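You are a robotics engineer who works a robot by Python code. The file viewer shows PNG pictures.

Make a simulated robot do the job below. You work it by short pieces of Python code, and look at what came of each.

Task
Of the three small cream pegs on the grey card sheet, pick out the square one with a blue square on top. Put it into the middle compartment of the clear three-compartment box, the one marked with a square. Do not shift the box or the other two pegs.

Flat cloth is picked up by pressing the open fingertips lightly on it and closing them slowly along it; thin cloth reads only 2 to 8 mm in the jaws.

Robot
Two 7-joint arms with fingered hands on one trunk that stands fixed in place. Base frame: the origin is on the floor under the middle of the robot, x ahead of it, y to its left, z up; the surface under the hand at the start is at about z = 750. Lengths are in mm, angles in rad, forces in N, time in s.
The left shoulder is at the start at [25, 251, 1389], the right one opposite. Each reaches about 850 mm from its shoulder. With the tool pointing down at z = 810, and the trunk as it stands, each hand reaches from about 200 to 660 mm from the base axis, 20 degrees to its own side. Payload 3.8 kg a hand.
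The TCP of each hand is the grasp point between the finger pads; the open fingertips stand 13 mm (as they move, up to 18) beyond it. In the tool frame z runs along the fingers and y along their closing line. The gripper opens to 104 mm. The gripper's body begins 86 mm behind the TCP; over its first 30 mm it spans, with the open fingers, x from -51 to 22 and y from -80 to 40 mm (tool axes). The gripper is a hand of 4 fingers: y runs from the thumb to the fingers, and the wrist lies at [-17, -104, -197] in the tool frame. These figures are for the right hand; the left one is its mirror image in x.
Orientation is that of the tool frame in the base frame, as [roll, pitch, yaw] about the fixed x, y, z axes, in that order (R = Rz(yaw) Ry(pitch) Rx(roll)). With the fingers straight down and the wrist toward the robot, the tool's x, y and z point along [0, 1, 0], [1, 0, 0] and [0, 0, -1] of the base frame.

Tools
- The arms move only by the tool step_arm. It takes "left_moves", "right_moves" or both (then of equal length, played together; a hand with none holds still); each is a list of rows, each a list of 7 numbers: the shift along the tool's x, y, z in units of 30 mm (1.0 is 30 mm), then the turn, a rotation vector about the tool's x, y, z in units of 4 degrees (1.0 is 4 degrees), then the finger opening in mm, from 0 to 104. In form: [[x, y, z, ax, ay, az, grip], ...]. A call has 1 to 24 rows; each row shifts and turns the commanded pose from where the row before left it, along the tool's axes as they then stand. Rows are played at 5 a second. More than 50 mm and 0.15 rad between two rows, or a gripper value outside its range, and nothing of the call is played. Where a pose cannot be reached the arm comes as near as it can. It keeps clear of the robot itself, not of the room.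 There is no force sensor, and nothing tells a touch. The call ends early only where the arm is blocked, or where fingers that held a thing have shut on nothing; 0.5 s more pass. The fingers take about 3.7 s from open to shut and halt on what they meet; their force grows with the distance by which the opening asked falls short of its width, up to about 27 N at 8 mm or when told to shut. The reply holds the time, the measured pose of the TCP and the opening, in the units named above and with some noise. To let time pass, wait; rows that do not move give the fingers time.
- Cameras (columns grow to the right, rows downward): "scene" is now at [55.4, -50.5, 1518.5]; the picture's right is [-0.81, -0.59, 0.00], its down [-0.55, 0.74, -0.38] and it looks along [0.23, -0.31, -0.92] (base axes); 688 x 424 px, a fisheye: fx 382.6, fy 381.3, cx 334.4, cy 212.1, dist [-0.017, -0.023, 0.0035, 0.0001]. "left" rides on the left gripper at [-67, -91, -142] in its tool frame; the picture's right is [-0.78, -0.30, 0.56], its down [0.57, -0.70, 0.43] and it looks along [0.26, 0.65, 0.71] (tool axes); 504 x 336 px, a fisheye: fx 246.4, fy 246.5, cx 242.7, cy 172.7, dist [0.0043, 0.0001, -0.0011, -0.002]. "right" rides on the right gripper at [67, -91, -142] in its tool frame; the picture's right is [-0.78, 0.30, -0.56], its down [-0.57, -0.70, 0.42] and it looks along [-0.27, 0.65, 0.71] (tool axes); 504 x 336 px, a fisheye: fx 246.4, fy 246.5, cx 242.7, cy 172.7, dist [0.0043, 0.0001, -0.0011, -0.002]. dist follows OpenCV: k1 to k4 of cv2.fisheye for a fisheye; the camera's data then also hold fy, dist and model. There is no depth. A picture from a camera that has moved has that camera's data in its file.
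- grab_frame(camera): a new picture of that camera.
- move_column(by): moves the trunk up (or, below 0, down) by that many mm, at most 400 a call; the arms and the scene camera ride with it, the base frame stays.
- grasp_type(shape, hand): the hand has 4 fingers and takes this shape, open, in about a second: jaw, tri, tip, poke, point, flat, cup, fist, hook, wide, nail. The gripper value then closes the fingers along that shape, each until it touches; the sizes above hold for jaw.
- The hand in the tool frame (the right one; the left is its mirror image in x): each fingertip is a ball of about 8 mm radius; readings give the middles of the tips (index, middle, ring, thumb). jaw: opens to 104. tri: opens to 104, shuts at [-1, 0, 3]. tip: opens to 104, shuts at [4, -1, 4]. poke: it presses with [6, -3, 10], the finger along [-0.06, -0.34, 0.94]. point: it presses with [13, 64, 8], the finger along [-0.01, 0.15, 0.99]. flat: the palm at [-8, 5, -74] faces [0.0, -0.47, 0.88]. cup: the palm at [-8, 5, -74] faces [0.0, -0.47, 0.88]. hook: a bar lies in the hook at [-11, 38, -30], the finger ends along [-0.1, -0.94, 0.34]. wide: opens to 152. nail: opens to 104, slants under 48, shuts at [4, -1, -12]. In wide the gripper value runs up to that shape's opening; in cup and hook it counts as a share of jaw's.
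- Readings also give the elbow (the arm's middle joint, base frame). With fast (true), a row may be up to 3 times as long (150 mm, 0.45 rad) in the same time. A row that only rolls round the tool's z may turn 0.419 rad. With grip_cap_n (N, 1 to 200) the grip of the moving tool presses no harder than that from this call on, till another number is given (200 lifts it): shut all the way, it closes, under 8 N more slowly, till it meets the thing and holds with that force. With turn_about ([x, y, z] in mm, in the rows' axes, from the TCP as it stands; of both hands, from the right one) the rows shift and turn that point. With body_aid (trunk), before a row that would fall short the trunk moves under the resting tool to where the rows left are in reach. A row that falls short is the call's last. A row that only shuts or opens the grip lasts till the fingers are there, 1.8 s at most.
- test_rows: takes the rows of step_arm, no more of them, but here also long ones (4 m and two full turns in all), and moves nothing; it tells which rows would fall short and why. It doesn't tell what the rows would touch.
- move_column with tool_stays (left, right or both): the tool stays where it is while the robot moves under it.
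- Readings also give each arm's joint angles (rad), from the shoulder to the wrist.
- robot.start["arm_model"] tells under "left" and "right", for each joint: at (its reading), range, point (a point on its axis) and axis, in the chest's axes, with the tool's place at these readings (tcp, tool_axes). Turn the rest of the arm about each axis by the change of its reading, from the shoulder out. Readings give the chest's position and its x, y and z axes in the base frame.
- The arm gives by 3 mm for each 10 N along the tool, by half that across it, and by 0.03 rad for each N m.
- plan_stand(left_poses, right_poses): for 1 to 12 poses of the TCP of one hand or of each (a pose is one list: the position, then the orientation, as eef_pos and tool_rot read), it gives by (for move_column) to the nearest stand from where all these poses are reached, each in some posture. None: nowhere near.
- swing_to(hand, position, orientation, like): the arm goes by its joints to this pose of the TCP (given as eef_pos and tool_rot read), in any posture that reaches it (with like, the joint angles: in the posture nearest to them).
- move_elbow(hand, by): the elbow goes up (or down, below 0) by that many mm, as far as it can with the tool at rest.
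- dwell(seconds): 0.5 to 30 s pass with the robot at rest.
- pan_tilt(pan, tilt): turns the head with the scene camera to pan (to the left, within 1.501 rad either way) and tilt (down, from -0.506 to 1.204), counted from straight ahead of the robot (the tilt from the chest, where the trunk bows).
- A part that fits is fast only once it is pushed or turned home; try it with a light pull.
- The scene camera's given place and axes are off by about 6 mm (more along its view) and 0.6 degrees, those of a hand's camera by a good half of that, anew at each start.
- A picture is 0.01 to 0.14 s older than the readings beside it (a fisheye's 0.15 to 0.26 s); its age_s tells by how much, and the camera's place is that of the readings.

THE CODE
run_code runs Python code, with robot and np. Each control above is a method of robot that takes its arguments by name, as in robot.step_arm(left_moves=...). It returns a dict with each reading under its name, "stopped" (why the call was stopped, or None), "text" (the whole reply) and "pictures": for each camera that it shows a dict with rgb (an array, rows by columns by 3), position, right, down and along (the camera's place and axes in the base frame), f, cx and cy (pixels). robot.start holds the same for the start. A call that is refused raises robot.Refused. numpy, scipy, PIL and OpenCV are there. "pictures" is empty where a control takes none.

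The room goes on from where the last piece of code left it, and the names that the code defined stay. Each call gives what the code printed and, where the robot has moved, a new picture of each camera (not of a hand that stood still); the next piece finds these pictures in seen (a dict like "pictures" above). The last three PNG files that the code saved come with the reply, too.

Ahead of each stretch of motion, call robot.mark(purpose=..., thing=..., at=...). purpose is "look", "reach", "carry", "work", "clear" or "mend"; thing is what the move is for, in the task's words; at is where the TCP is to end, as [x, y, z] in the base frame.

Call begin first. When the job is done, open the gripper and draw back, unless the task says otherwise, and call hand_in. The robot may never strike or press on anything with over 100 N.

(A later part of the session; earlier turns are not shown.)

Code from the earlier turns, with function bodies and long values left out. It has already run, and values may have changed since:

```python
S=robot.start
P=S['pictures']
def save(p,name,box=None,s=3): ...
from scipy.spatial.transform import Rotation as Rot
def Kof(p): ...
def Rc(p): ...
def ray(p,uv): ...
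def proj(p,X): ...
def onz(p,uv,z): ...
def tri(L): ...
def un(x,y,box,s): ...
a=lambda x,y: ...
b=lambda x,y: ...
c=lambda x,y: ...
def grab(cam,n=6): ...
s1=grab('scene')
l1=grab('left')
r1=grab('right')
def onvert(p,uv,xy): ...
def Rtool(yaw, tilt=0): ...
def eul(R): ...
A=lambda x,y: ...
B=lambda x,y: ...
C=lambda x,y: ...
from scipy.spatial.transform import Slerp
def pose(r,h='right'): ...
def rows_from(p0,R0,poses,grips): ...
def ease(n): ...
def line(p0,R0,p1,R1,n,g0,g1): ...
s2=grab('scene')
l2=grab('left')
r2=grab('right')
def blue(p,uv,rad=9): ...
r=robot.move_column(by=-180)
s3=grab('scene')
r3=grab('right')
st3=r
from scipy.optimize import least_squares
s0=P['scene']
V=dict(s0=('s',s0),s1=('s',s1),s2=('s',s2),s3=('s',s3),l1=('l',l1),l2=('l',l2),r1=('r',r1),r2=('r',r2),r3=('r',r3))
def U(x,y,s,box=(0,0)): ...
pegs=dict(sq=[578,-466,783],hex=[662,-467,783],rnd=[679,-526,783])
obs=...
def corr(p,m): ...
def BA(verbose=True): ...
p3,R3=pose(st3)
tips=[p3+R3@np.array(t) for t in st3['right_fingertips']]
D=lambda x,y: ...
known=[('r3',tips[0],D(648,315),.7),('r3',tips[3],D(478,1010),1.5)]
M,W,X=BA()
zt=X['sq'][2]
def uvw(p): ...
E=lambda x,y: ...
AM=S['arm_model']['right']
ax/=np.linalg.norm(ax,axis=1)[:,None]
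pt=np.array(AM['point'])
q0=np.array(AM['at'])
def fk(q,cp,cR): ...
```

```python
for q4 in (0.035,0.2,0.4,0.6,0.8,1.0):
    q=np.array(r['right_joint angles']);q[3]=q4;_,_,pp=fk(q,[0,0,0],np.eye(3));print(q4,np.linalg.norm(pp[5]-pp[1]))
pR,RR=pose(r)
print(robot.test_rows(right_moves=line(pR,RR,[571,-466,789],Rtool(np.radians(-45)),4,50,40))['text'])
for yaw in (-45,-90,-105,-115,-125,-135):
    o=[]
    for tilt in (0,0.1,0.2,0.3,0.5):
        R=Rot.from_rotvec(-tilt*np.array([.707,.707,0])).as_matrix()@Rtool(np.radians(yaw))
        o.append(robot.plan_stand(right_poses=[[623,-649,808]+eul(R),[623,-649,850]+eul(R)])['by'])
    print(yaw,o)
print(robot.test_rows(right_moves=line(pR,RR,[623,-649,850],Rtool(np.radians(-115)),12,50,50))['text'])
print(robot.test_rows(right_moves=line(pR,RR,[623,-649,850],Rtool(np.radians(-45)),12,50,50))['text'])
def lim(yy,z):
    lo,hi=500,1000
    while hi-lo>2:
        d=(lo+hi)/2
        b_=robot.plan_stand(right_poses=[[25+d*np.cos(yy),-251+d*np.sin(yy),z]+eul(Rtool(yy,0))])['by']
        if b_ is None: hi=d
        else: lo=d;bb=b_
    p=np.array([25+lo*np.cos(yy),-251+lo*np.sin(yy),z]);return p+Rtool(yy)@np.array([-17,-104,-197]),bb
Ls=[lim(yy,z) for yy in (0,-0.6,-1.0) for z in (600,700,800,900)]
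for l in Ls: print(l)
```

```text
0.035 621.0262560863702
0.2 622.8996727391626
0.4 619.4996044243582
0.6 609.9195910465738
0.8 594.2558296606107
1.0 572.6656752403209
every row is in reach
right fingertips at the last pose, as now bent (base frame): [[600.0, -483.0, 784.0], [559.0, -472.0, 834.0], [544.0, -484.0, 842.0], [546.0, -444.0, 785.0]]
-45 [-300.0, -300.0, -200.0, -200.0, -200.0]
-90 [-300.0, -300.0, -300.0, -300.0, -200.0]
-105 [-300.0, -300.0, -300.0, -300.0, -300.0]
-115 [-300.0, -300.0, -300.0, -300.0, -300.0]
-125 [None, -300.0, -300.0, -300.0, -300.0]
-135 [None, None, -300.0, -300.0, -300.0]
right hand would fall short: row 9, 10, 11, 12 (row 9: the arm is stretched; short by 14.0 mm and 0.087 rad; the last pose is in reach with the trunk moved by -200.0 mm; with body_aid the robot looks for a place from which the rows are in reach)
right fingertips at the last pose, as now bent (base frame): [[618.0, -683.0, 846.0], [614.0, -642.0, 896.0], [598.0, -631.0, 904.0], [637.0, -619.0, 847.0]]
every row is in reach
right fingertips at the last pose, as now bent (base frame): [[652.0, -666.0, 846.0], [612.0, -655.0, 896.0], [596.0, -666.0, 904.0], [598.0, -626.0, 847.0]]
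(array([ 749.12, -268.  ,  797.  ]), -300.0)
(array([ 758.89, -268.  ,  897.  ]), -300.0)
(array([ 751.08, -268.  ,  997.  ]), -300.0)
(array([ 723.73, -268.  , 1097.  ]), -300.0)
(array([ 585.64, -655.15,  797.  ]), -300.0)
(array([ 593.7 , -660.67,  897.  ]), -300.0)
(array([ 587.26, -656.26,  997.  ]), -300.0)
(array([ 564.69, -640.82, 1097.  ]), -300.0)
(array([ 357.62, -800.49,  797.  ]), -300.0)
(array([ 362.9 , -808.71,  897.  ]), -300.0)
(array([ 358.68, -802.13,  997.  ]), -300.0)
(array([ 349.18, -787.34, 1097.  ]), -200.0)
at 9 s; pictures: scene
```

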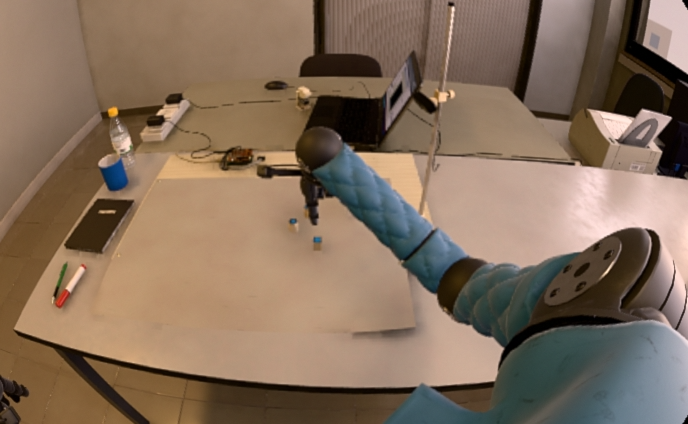

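```python
def onplane_tool(p,uv,st,xv):
    pp,RRt=pose(st);o,d=ray(p,uv);o=RRt.T@(o-pp);d=RRt.T@d
    return o+d*(xv-o[0])/d[0]
for nm,uv,xs in [('idx DIP +x disc',D(685,150),(19,21,23)),('idx DIP mid',D(745,200),(10,12)),('thumb IP disc',D(505,1010),(8,10,12)),('thumb MCP disc',D(748,915),(10,13,16))]:
    print(nm,[onplane_tool(W['r3'],uv,st3,x) for x in xs])
im=(np.clip(r3['rgb']/255.,0,1)**0.5*255).astype(np.uint8)
save(dict(rgb=im),'a.png',(200,110,340,295),7)
save(dict(rgb=(np.clip(s1['rgb']/255.,0,1)**0.6*255).astype(np.uint8)),'b.png',(305,215,425,330),9)
save(dict(rgb=(np.clip(l1['rgb']/255.,0,1)**0.6*255).astype(np.uint8)),'c.png',(140,105,310,315),6)
import re
def need(p,R):
    t=robot.test_rows(right_moves=line(pR,RR,p,R,2,50,50))['text']
    if t.startswith('every'): return 0
    m=re.search(r'trunk moved by (-?[\d.]+)',t);return float(m.group(1)) if m else None
print([(x,need([x,-233,830],Rtool(0))) for x in range(740,940,10)])
print([(yaw,need([623,-649,808],Rtool(np.radians(yaw)))) for yaw in range(-45,-140,-10)])
```

```text
idx DIP +x disc [array([ 19.  ,  34.16, -13.55]), array([ 21.  ,  28.9 , -18.98]), array([ 23.  ,  23.64, -24.41])]
idx DIP mid [array([10.  , 38.86, -8.22]), array([ 12.  ,  34.27, -12.98])]
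thumb IP disc [array([  8.  , -40.6 , -16.14]), array([ 10.  , -42.33, -20.46]), array([ 12.  , -44.06, -24.78])]
thumb MCP disc [array([ 10.  , -40.51, -45.74]), array([ 13.  , -43.2 , -50.89]), array([ 16.  , -45.89, -56.03])]
[(740, 0), (750, 0), (760, -100.0), (770, -150.0), (780, -150.0), (790, -200.0), (800, -200.0), (810, -250.0), (820, -250.0), (830, -150.0), (840, -200.0), (850, -200.0), (860, -250.0), (870, -250.0), (880, -300.0), (890, -350.0), (900, None), (910, None), (920, None), (930, None)]
[(-45, None), (-55, -100.0), (-65, -150.0), (-75, -150.0), (-85, -200.0), (-95, -200.0), (-105, -250.0), (-115, -300.0), (-125, -250.0), (-135, -300.0)]
at 9 s; pictures: scene, a.png, b.png, c.png
```

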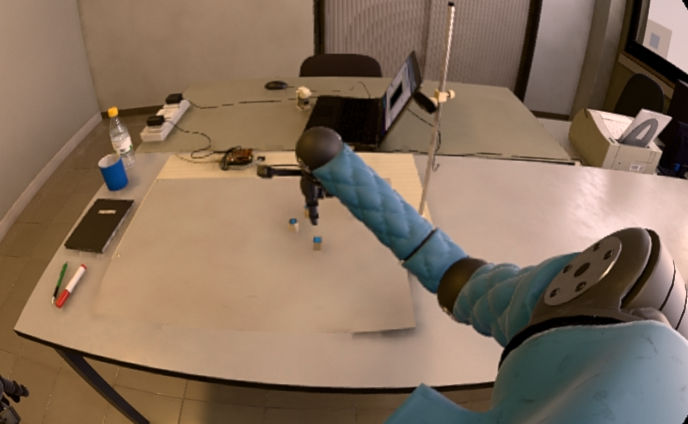

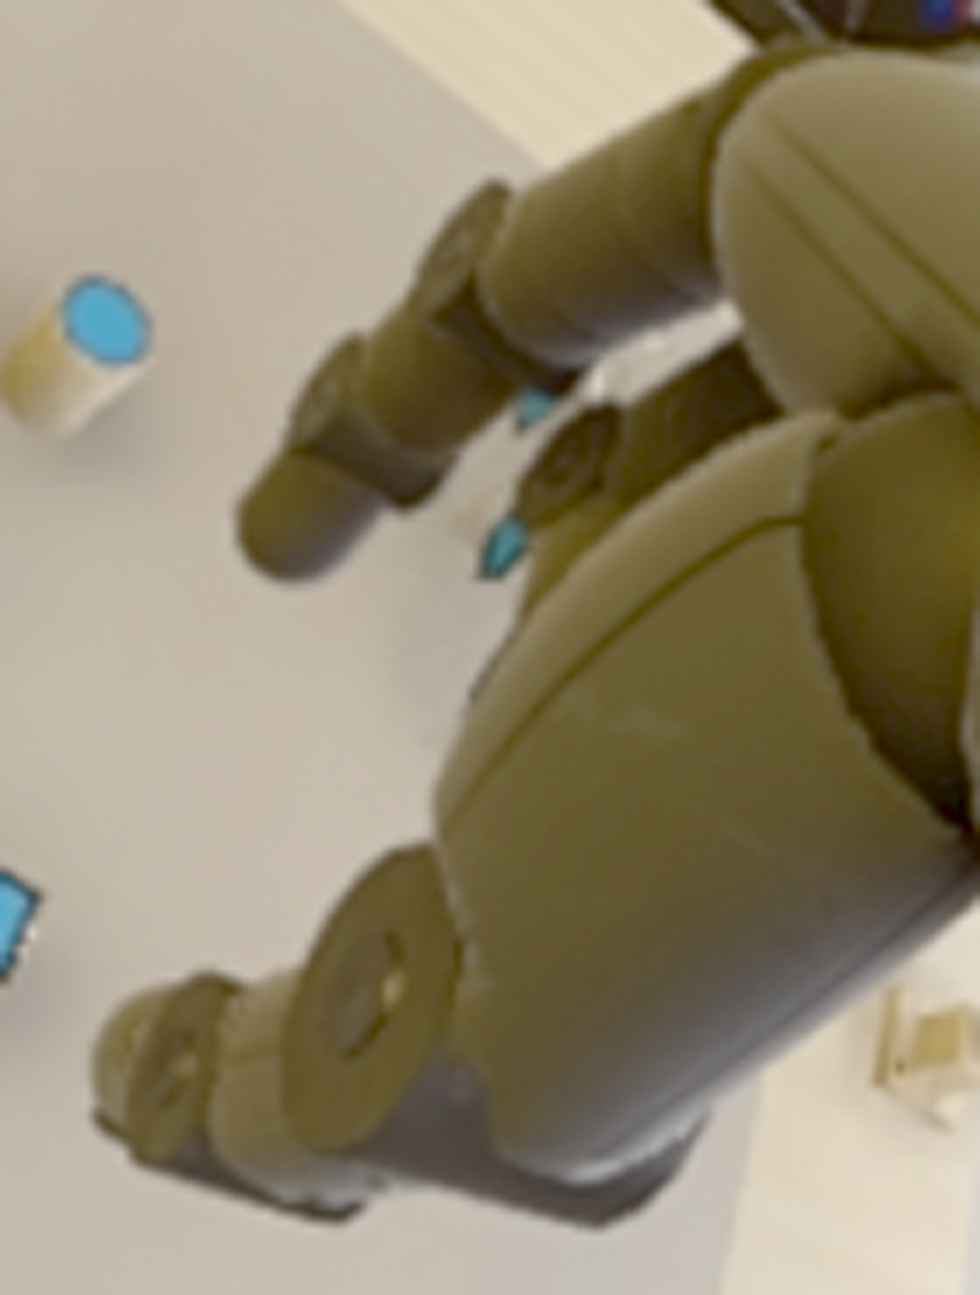

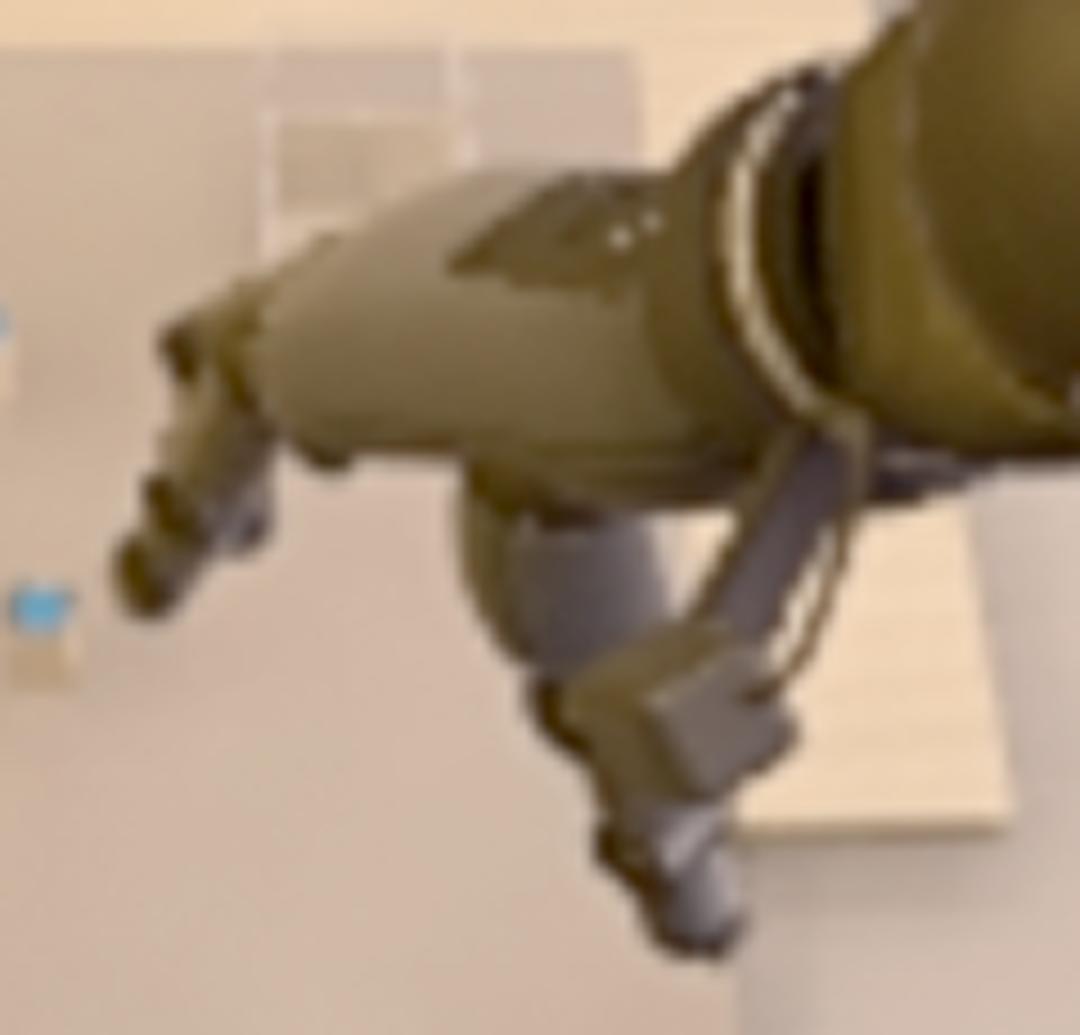

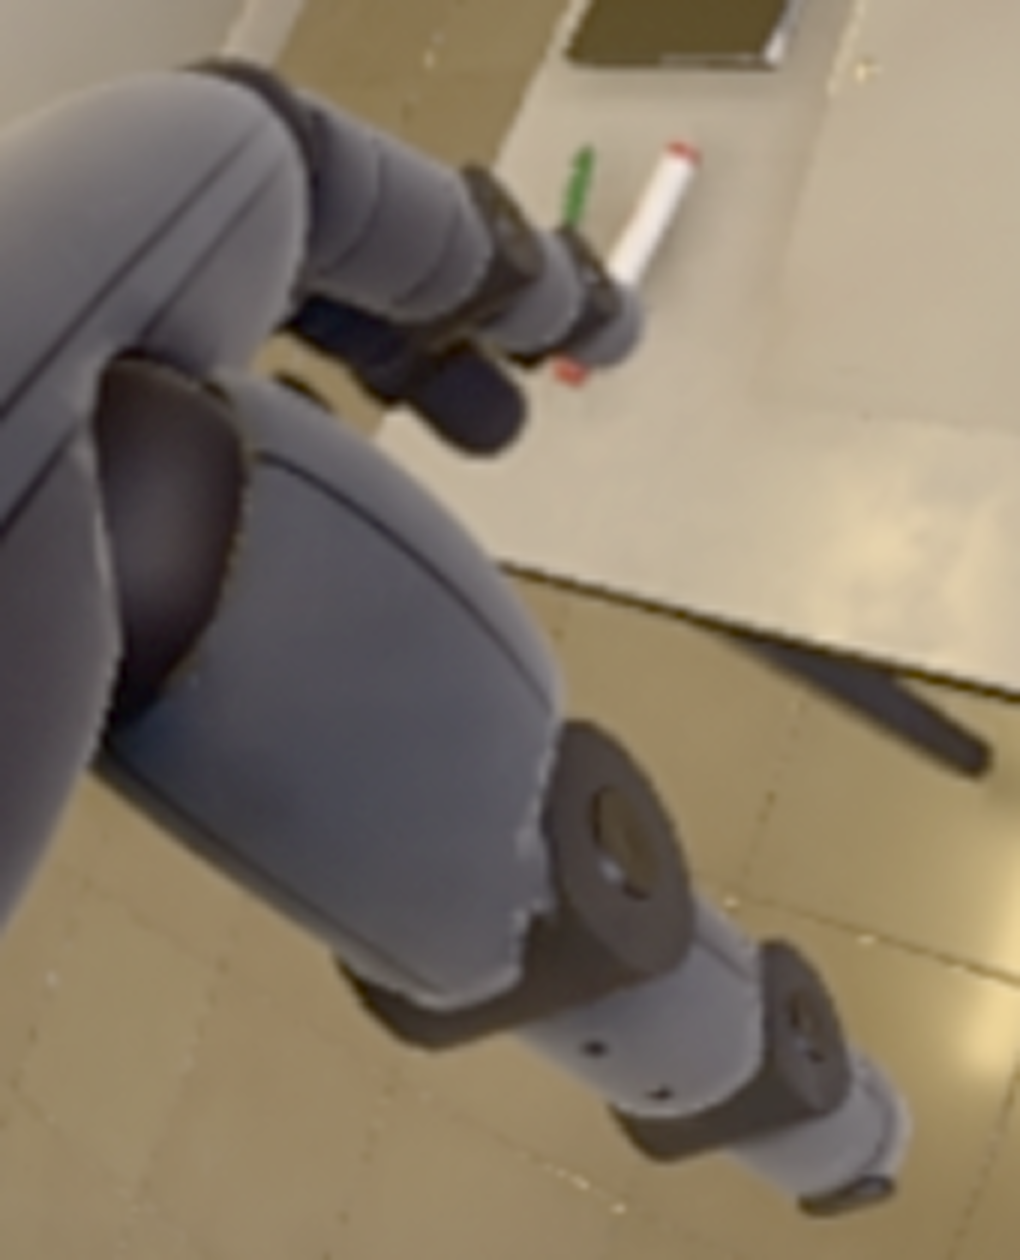

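```python
from scipy.interpolate import CubicSpline, PchipInterpolator
def bez(pts,t):
    pts=[np.array(p,float) for p in pts]
    while len(pts)>1: pts=[a+(b-a)*t for a,b in zip(pts[:-1],pts[1:])]
    return pts[0]
def curve(p0,R0,pts,R1,n,g0,g1,r0=0,r1=1):
    sl=Slerp([0,1],Rot.from_matrix([R0,R1]));s=np.clip(ease(n),0,1)
    f=np.clip((s-r0)/(r1-r0),0,1)
    return rows_from(p0,R0,[(bez([p0]+pts,t),sl(k).as_matrix()) for t,k in zip(s,f)],[g0+(g1-g0)*k for k in f])
Rg=Rtool(np.radians(-58));mid=np.array([4.2,-1,3.6])
G=X['sq']-[0,0,3.5]-Rg@mid
print(G)
robot.mark(purpose="reach",thing="square peg with a blue square on top",at=[float(x) for x in G])
pR,RR=pose(r)
rows=curve(pR,RR,[G+[0,0,55],G+[0,0,30],G],Rg,8,50,38,0,0.75)
r=robot.step_arm(right_moves=rows);print(r['text'])
r4=grab('right');s4=grab('scene');st4=r
save(r4,'a.png',(170,150,290,290),9)
save(s4,'b.png',(280,200,360,270),12)
```

```text
[ 572.01 -465.02  789.24]
t: 10.6
left_eef_pos: [457.3, 201.6, 936.4]
left_tool_rot: [-3.138, -0.002, 1.57]
left_opening: 103.5
left_shape: jaw
left_fingertips: [[-12.5, 59.5, 2.5], [11.3, 60.2, 3.5], [34.7, 60.5, 0.0], [-0.4, -59.9, 0.8]]
left_joint angles: [0.574, 0.621, -0.565, 2.3, 0.422, -1.778, 0.815]
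left_elbow: [203.9, 425.1, 981.6]
right_eef_pos: [572.5, -465.1, 789.4]
right_tool_rot: [3.14, 0.002, 0.562]
right_opening: 39.8
right_shape: tip
right_fingertips: [[9.0, 26.4, 4.8], [-11.1, -4.1, -46.5], [-29.9, -7.0, -54.6], [-0.3, -28.3, 2.9]]
right_joint angles: [0.522, 0.438, -0.136, 1.377, -0.094, -1.435, 1.028]
right_elbow: [202.8, -383.3, 953.2]
right joints allow a turn about the tool's z of: [1.047, -2.094]
trunk travel left (down, up): [-359.0, 397.0]
chest position: [35.1, -0.7, 1208.8]
chest axes: [[0.996, 0.0, -0.0891], [0.0, 1.0, 0.0003], [0.0891, -0.0003, 0.996]]
head pan, tilt: [-0.782, 0.682]
at 11 s; pictures: scene, right, a.png, b.png
```

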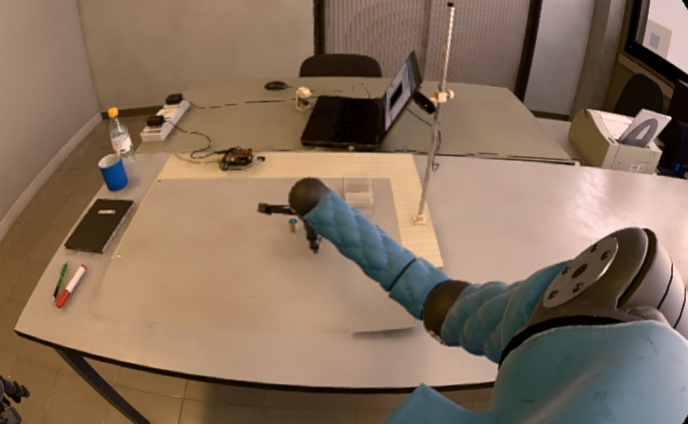

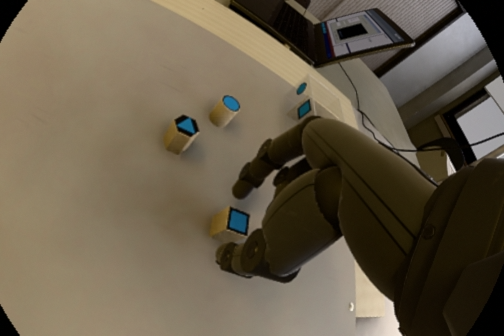

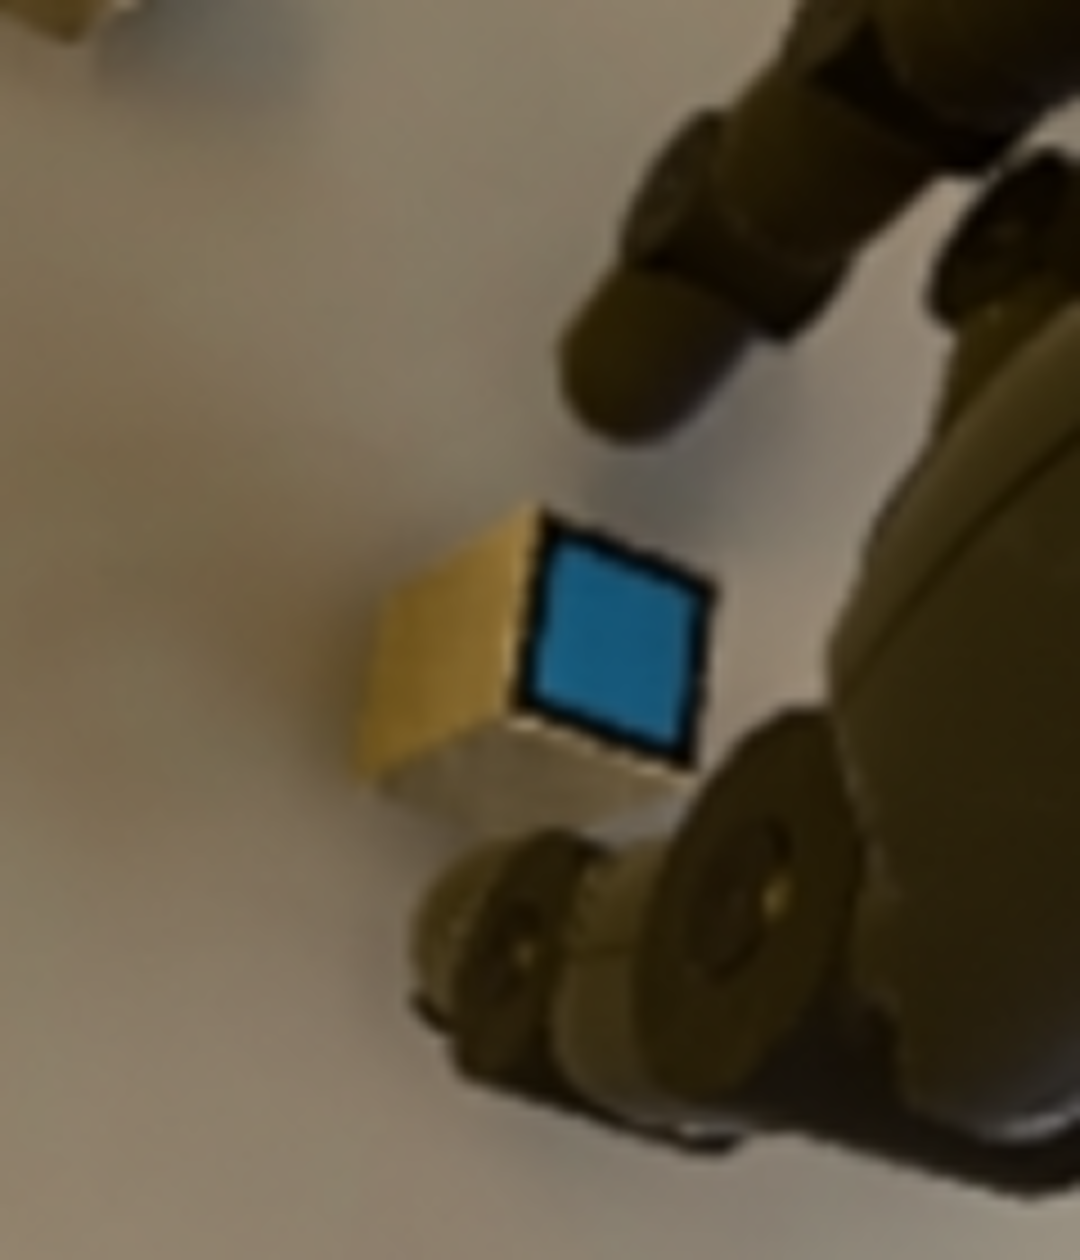

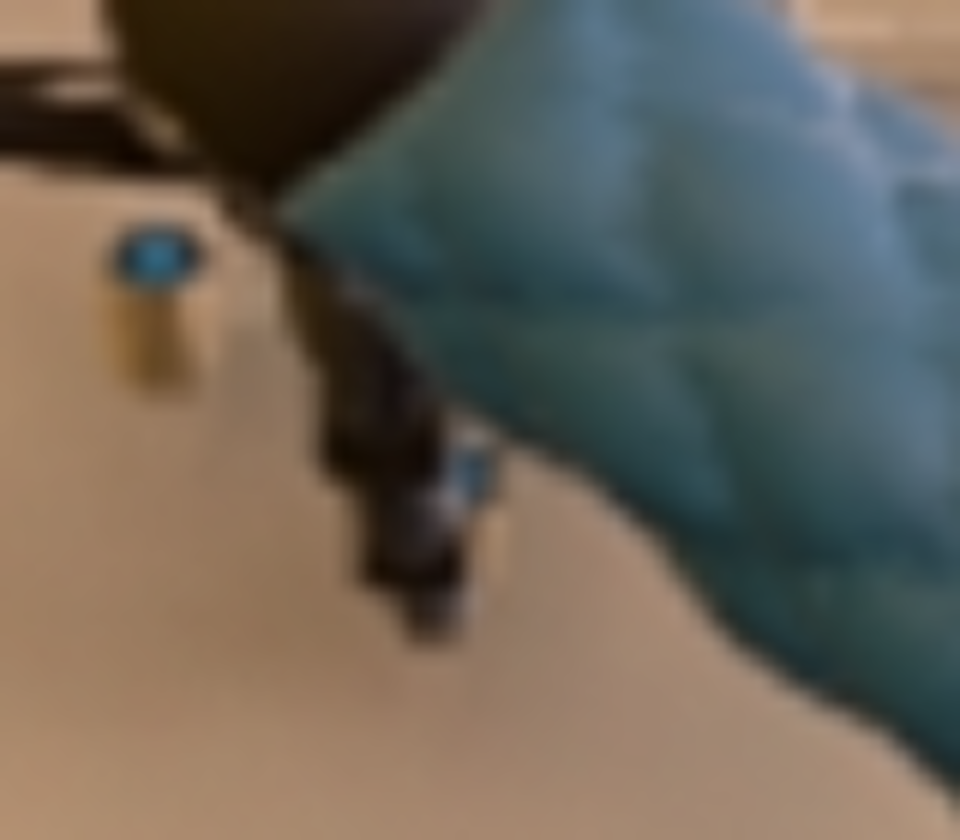

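```python
V['r4']=('r',r4);V['s4']=('s',s4)
w4=corr(r4,M['r'])
for k in ('sq','hex','rnd'):
    pr=proj(w4,X[k])[0];uv=blue(r4,blue(r4,pr,18),18);print(k,pr,uv);obs.append((k,'r4',uv,0.4 if k!='hex' else .6))
obs+=[('pinA','r4',(351.5,306.5),1),('hex','s4',blue(s4,(293,221),6),.6)]
p4,R4=pose(st4)
known+=[('r4',p4+R4@np.array(st4['right_fingertips'][0]),D(633,368),.7)]
M,W,X=BA()
print('peg top in tool',R4.T@(X['sq']-p4))
zt=X['sq'][2]
print('label',[uvw(onz(W['r4'],D(*u),zt)) for u in [(543,510),(718,582),(694,770),(512,705)]])
for z in (757,760,763,766): print('base',[uvw(onz(W['r4'],D(*u),z)) for u in [(385,600),(358,778)]])
save(s4,'b.png',(330,165,390,220),16)
save(r4,'a.png',(270,60,370,140),10)
```

```text
sq [237.78 221.96] (np.float64(237.79558373414955), np.float64(221.1466550065588))
hex [186.61 125.75] (np.float64(186.78992995353354), np.float64(125.16963728413899))
rnd [230.48 103.4 ] (np.float64(230.82442096975265), np.float64(102.834853356079))
s [-1.34  1.6  -3.68] [-0.66  0.08 -0.13]
l [ 0.99  0.45 -2.63] [-0.09  0.32 -0.02]
r [-0.53 -1.74 -1.61] [ 0.18 -0.16 -0.03]
bFL [ 686.46 -660.42  816.44] [ 6.64 10.26  9.88]
bFR [ 652.66 -724.18  805.13] [ 4.37 10.49 11.12]
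bNL [ 599.85 -578.93  817.87] [1.31 2.64 3.42]
bNR [ 556.53 -627.9   814.54] [1.23 3.17 4.04]
cap [1318.93 -262.74  956.18] [15.    3.17  6.26]
d1L [ 630.98 -612.52  808.46] [1.88 3.66 4.38]
d2L [ 660.98 -640.5   809.43] [2.32 4.23 4.89]
d2R [ 617.78 -687.4   811.7 ] [2.09 5.14 5.81]
hex [ 658.23 -463.24  789.85] [1.07 1.54 2.13]
mouse [ 1499.27 -1049.86   743.08] [58.41 42.38 29.77]
pbase [ 467.91 -705.89  776.01] [2.95 7.2  6.43]
pinA [ 414.99 -557.13  766.38] [1.35 2.06 2.52]
pinB [1113.09 -305.18  761.68] [8.14 2.44 6.19]
pinC [892.8  -84.04 761.56] [6.46 1.81 5.78]
ptop [ 464.11 -702.14 1287.42] [5.02 8.4  3.2 ]
rnd [ 673.24 -522.95  789.99] [0.91 1.65 1.89]
sq [ 574.75 -462.11  789.1 ] [0.49 1.22 1.63]
wc1 [ 508.48 -684.94 1086.55] [12.81 19.44 11.65]
wc2 [ 453.24 -656.43 1084.61] [10.69 17.8  11.2 ]
[] 15.425890204103471
peg top in tool [ 3.5  -1.33  0.29]
label [array([742.22,  88.03, 789.1 ]), array([742.26,  70.51, 789.1 ]), array([725.05,  70.64, 789.1 ]), array([724.97,  87.93, 789.1 ])]
base [array([745.09,  86.25, 757.  ]), array([727.34,  85.49, 757.  ])]
base [array([743.63,  87.55, 760.  ]), array([726.18,  86.8 , 760.  ])]
base [array([742.17,  88.84, 763.  ]), array([725.03,  88.11, 763.  ])]
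base [array([740.71,  90.14, 766.  ]), array([723.87,  89.43, 766.  ])]
at 11 s; pictures: b.png, a.png
```

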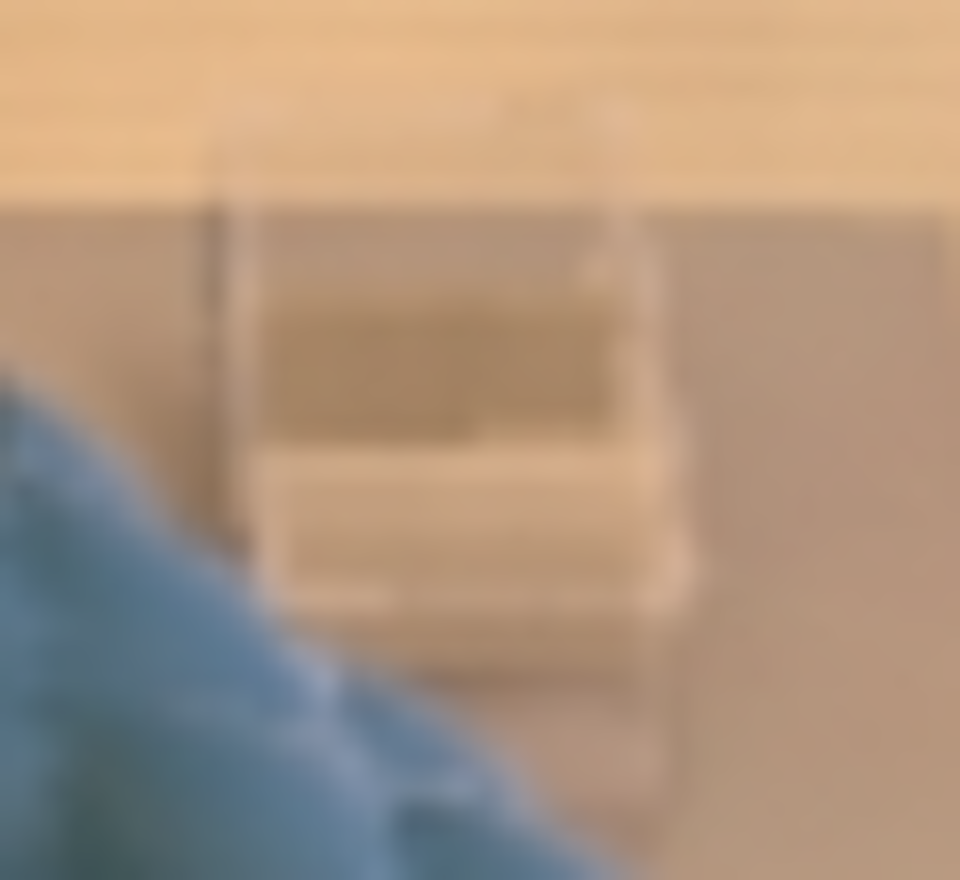

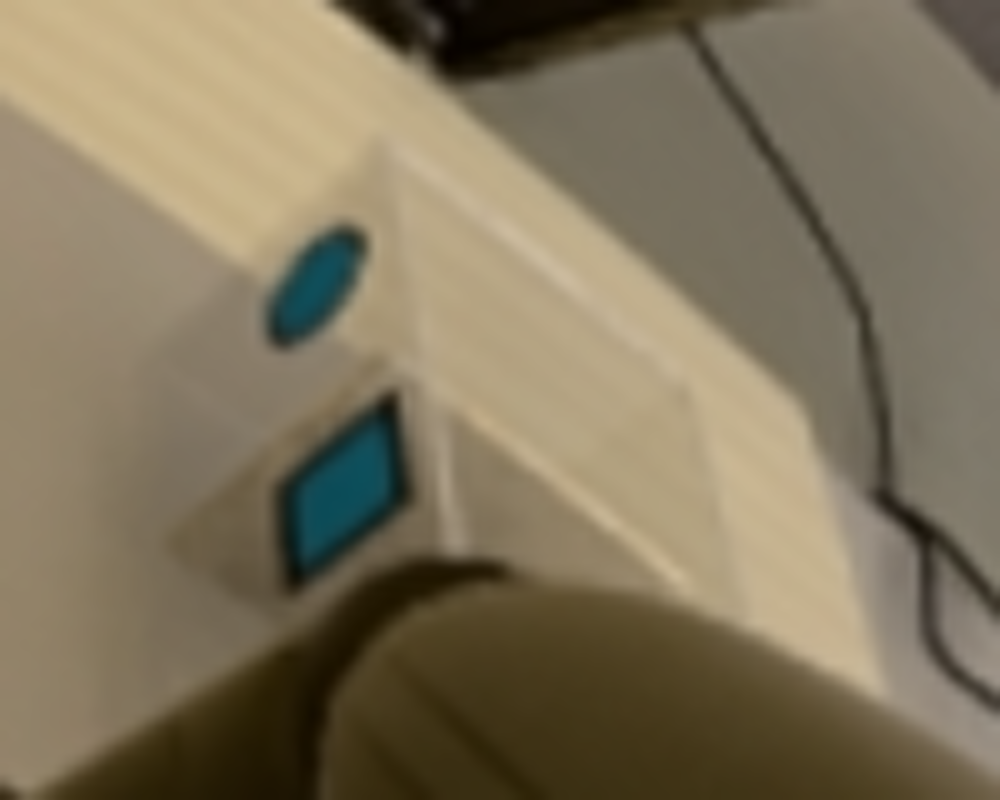

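```python
robot.mark(purpose="reach",thing="square peg with a blue square on top",at=[572,-465,787])
r=robot.step_arm(right_moves=[[-0.4/30,0,2.2/30,0,0,0,30],[0,0,0,0,0,0,0]],grip_cap_n=8);print(r['text'])
r5=grab('right');st5=r
save(r5,'a.png',(170,150,290,290),9)
F=lambda x,y:un(x,y,(270,60),10)
H=lambda x,y:un(x,y,(330,165),16)
obs+=[('bFL','r4',F(386,146),.5),('bFR','r4',F(688,385),.7),('d2L','r4',F(422,380),.6),
 ('d2L','s4',H(238,292),.8),('d2R','s4',H(640,292),.8),('d1L','s4',H(250,452),.7),('bNR','s4',H(680,592),.7),('bNL','s4',H(266,596),.8)]
M,W,X=BA()
for k in ('bNL','bNR','d1L','d2L','d2R','bFL','bFR'): print(k,uvw(X[k]))
```

```text
t: 12.7
left_eef_pos: [457.3, 201.6, 936.3]
left_tool_rot: [-3.138, -0.002, 1.57]
left_opening: 103.5
left_shape: jaw
left_fingertips: [[-12.5, 59.5, 2.5], [11.3, 60.2, 3.5], [34.7, 60.5, 0.0], [-0.4, -59.9, 0.8]]
left_joint angles: [0.574, 0.621, -0.565, 2.3, 0.422, -1.778, 0.815]
left_elbow: [203.9, 425.1, 981.6]
right_eef_pos: [571.6, -466.7, 786.3]
right_tool_rot: [3.14, 0.002, 0.562]
right_opening: 16.7
right_shape: tip
right_fingertips: [[7.8, 14.2, 4.0], [-11.4, -3.0, -51.6], [-30.0, -7.1, -57.7], [-0.5, -15.6, 1.5]]
right_joint angles: [0.518, 0.438, -0.134, 1.374, -0.094, -1.428, 1.03]
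right_elbow: [201.2, -386.3, 953.3]
right joints allow a turn about the tool's z of: [1.047, -2.094]
trunk travel left (down, up): [-359.0, 397.0]
chest position: [35.1, -0.7, 1208.8]
chest axes: [[0.996, 0.0, -0.0891], [0.0, 1.0, 0.0003], [0.0891, -0.0003, 0.996]]
head pan, tilt: [-0.782, 0.682]
s [-1.44  1.34 -4.14] [-0.67  0.1  -0.15]
l [ 0.81  0.63 -2.72] [-0.09  0.34 -0.02]
r [-0.47 -1.73 -1.26] [ 0.16 -0.17 -0.04]
bFL [ 688.39 -657.69  819.97] [2.22 5.73 2.8 ]
bFR [ 648.33 -712.84  817.78] [1.49 4.5  2.59]
bNL [ 599.73 -579.7   816.88] [1.28 2.43 3.02]
bNR [ 556.35 -626.89  815.52] [1.21 2.62 3.13]
cap [1320.3  -262.84  955.31] [14.96  3.17  6.23]
d1L [ 630.47 -611.47  809.54] [1.76 3.03 3.5 ]
d2L [ 656.5  -636.22  813.82] [1.27 2.58 2.12]
d2R [ 617.95 -688.44  809.71] [1.96 3.94 4.26]
hex [ 658.1  -463.31  789.83] [1.06 1.54 2.13]
mouse [ 1500.38 -1050.93   742.01] [58.61 42.54 29.91]
pbase [ 467.93 -706.09  775.74] [2.95 7.2  6.43]
pinA [ 414.94 -557.32  766.11] [1.35 2.05 2.51]
pinB [1113.4  -305.31  761.11] [8.14 2.43 6.18]
pinC [893.22 -84.04 760.9 ] [6.47 1.81 5.79]
ptop [ 464.04 -702.03 1287.81] [5.01 8.4  3.16]
rnd [ 673.14 -522.97  789.9 ] [0.9  1.64 1.88]
sq [ 574.75 -462.28  788.89] [0.49 1.21 1.63]
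wc1 [ 508.31 -684.88 1086.88] [12.8  19.45 11.65]
wc2 [ 453.06 -656.36 1084.97] [10.68 17.81 11.19]
[('d2L', 'r2', array([0.1, 1.4])), ('d2L', 's2', array([0.5, 1.3])), ('d2L', 'r4', array([-0.4, -1.1]))] 23.94971486117256
bNL [833.98  14.17 816.88]
bNR [836.68 -49.88 815.52]
d1L [878.18  13.43 809.54]
d2L [914.09  14.34 813.82]
d2R [923.76 -49.85 809.71]
bFL [951.82  21.71 819.97]
bFR [962.49 -45.62 817.78]
at 13 s; pictures: scene, right, a.png
```

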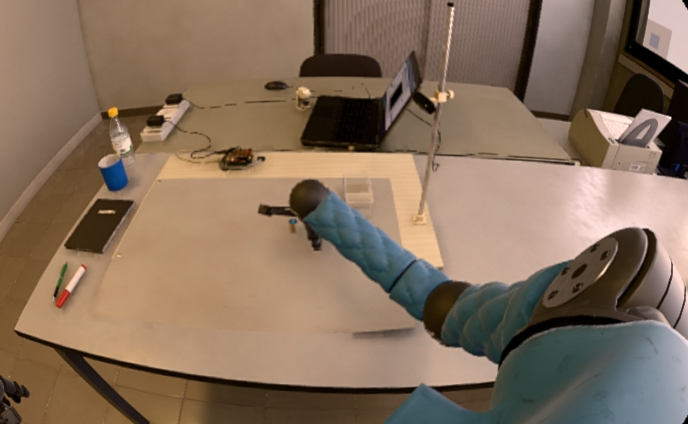

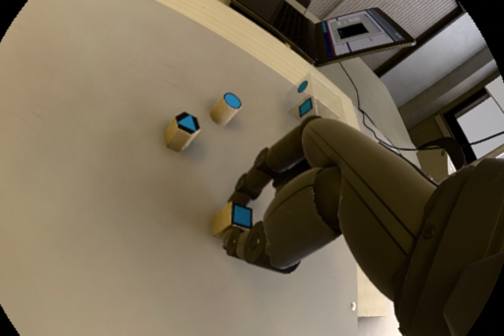

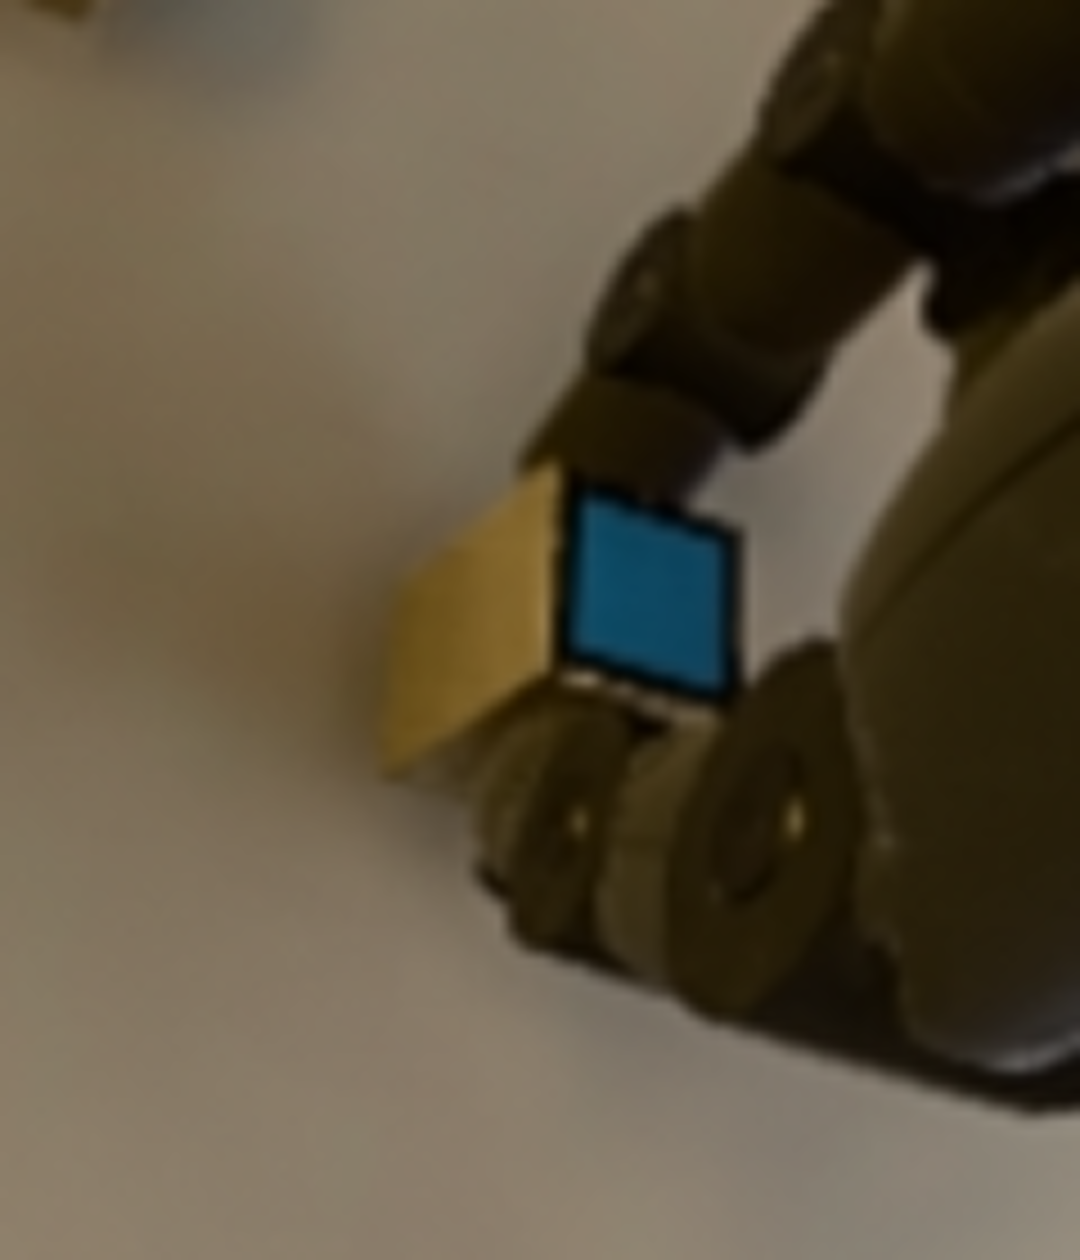

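```python
pR,RR=pose(r)
T1=np.array([600,-572,880.])
rows=curve(pR,RR,[pR+[0,0,50],pR+[0,0,94],T1],Rtool(np.radians(-95)),12,0,0,0.15,1)
t=robot.test_rows(right_moves=rows)['text'];print(t)
if t.startswith('every'):
    robot.mark(purpose="carry",thing="square peg with a blue square on top",at=[600,-572,880])
    r=robot.step_arm(right_moves=rows);print(r['text'])
    r6=grab('right');s6=grab('scene');st6=r
    save(r6,'a.png',(120,120,300,300),7)
```

```text
every row is in reach
right fingertips at the last pose, as now bent (base frame): [[606.0, -587.0, 876.0], [588.0, -568.0, 931.0], [569.0, -562.0, 938.0], [599.0, -556.0, 878.0]]
t: 16.1
left_eef_pos: [457.3, 201.5, 936.3]
left_tool_rot: [-3.138, -0.002, 1.57]
left_opening: 103.5
left_shape: jaw
left_fingertips: [[-12.5, 59.5, 2.5], [11.3, 60.2, 3.5], [34.7, 60.5, 0.0], [-0.4, -59.9, 0.8]]
left_joint angles: [0.572, 0.623, -0.565, 2.302, 0.422, -1.778, 0.815]
left_elbow: [203.9, 425.1, 981.6]
right_eef_pos: [598.2, -571.1, 881.9]
right_tool_rot: [-3.136, 0.002, -0.087]
right_opening: 15.2
right_shape: tip
right_fingertips: [[7.8, 14.2, 4.0], [-10.9, -1.6, -57.3], [-29.7, -4.6, -64.4], [-0.1, -16.2, 3.0]]
right_joint angles: [0.986, 0.431, -0.056, 0.85, -0.319, -1.637, 1.325]
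right_elbow: [297.9, -382.6, 1045.7]
right joints allow a turn about the tool's z of: [0.175, -2.094]
trunk travel left (down, up): [-359.0, 397.0]
chest position: [35.9, -0.4, 1209.4]
chest axes: [[0.996, 0.0, -0.0894], [0.0, 1.0, 0.0004], [0.0894, -0.0004, 0.996]]
head pan, tilt: [-0.782, 0.682]
at 16 s; pictures: scene, right, a.png
```

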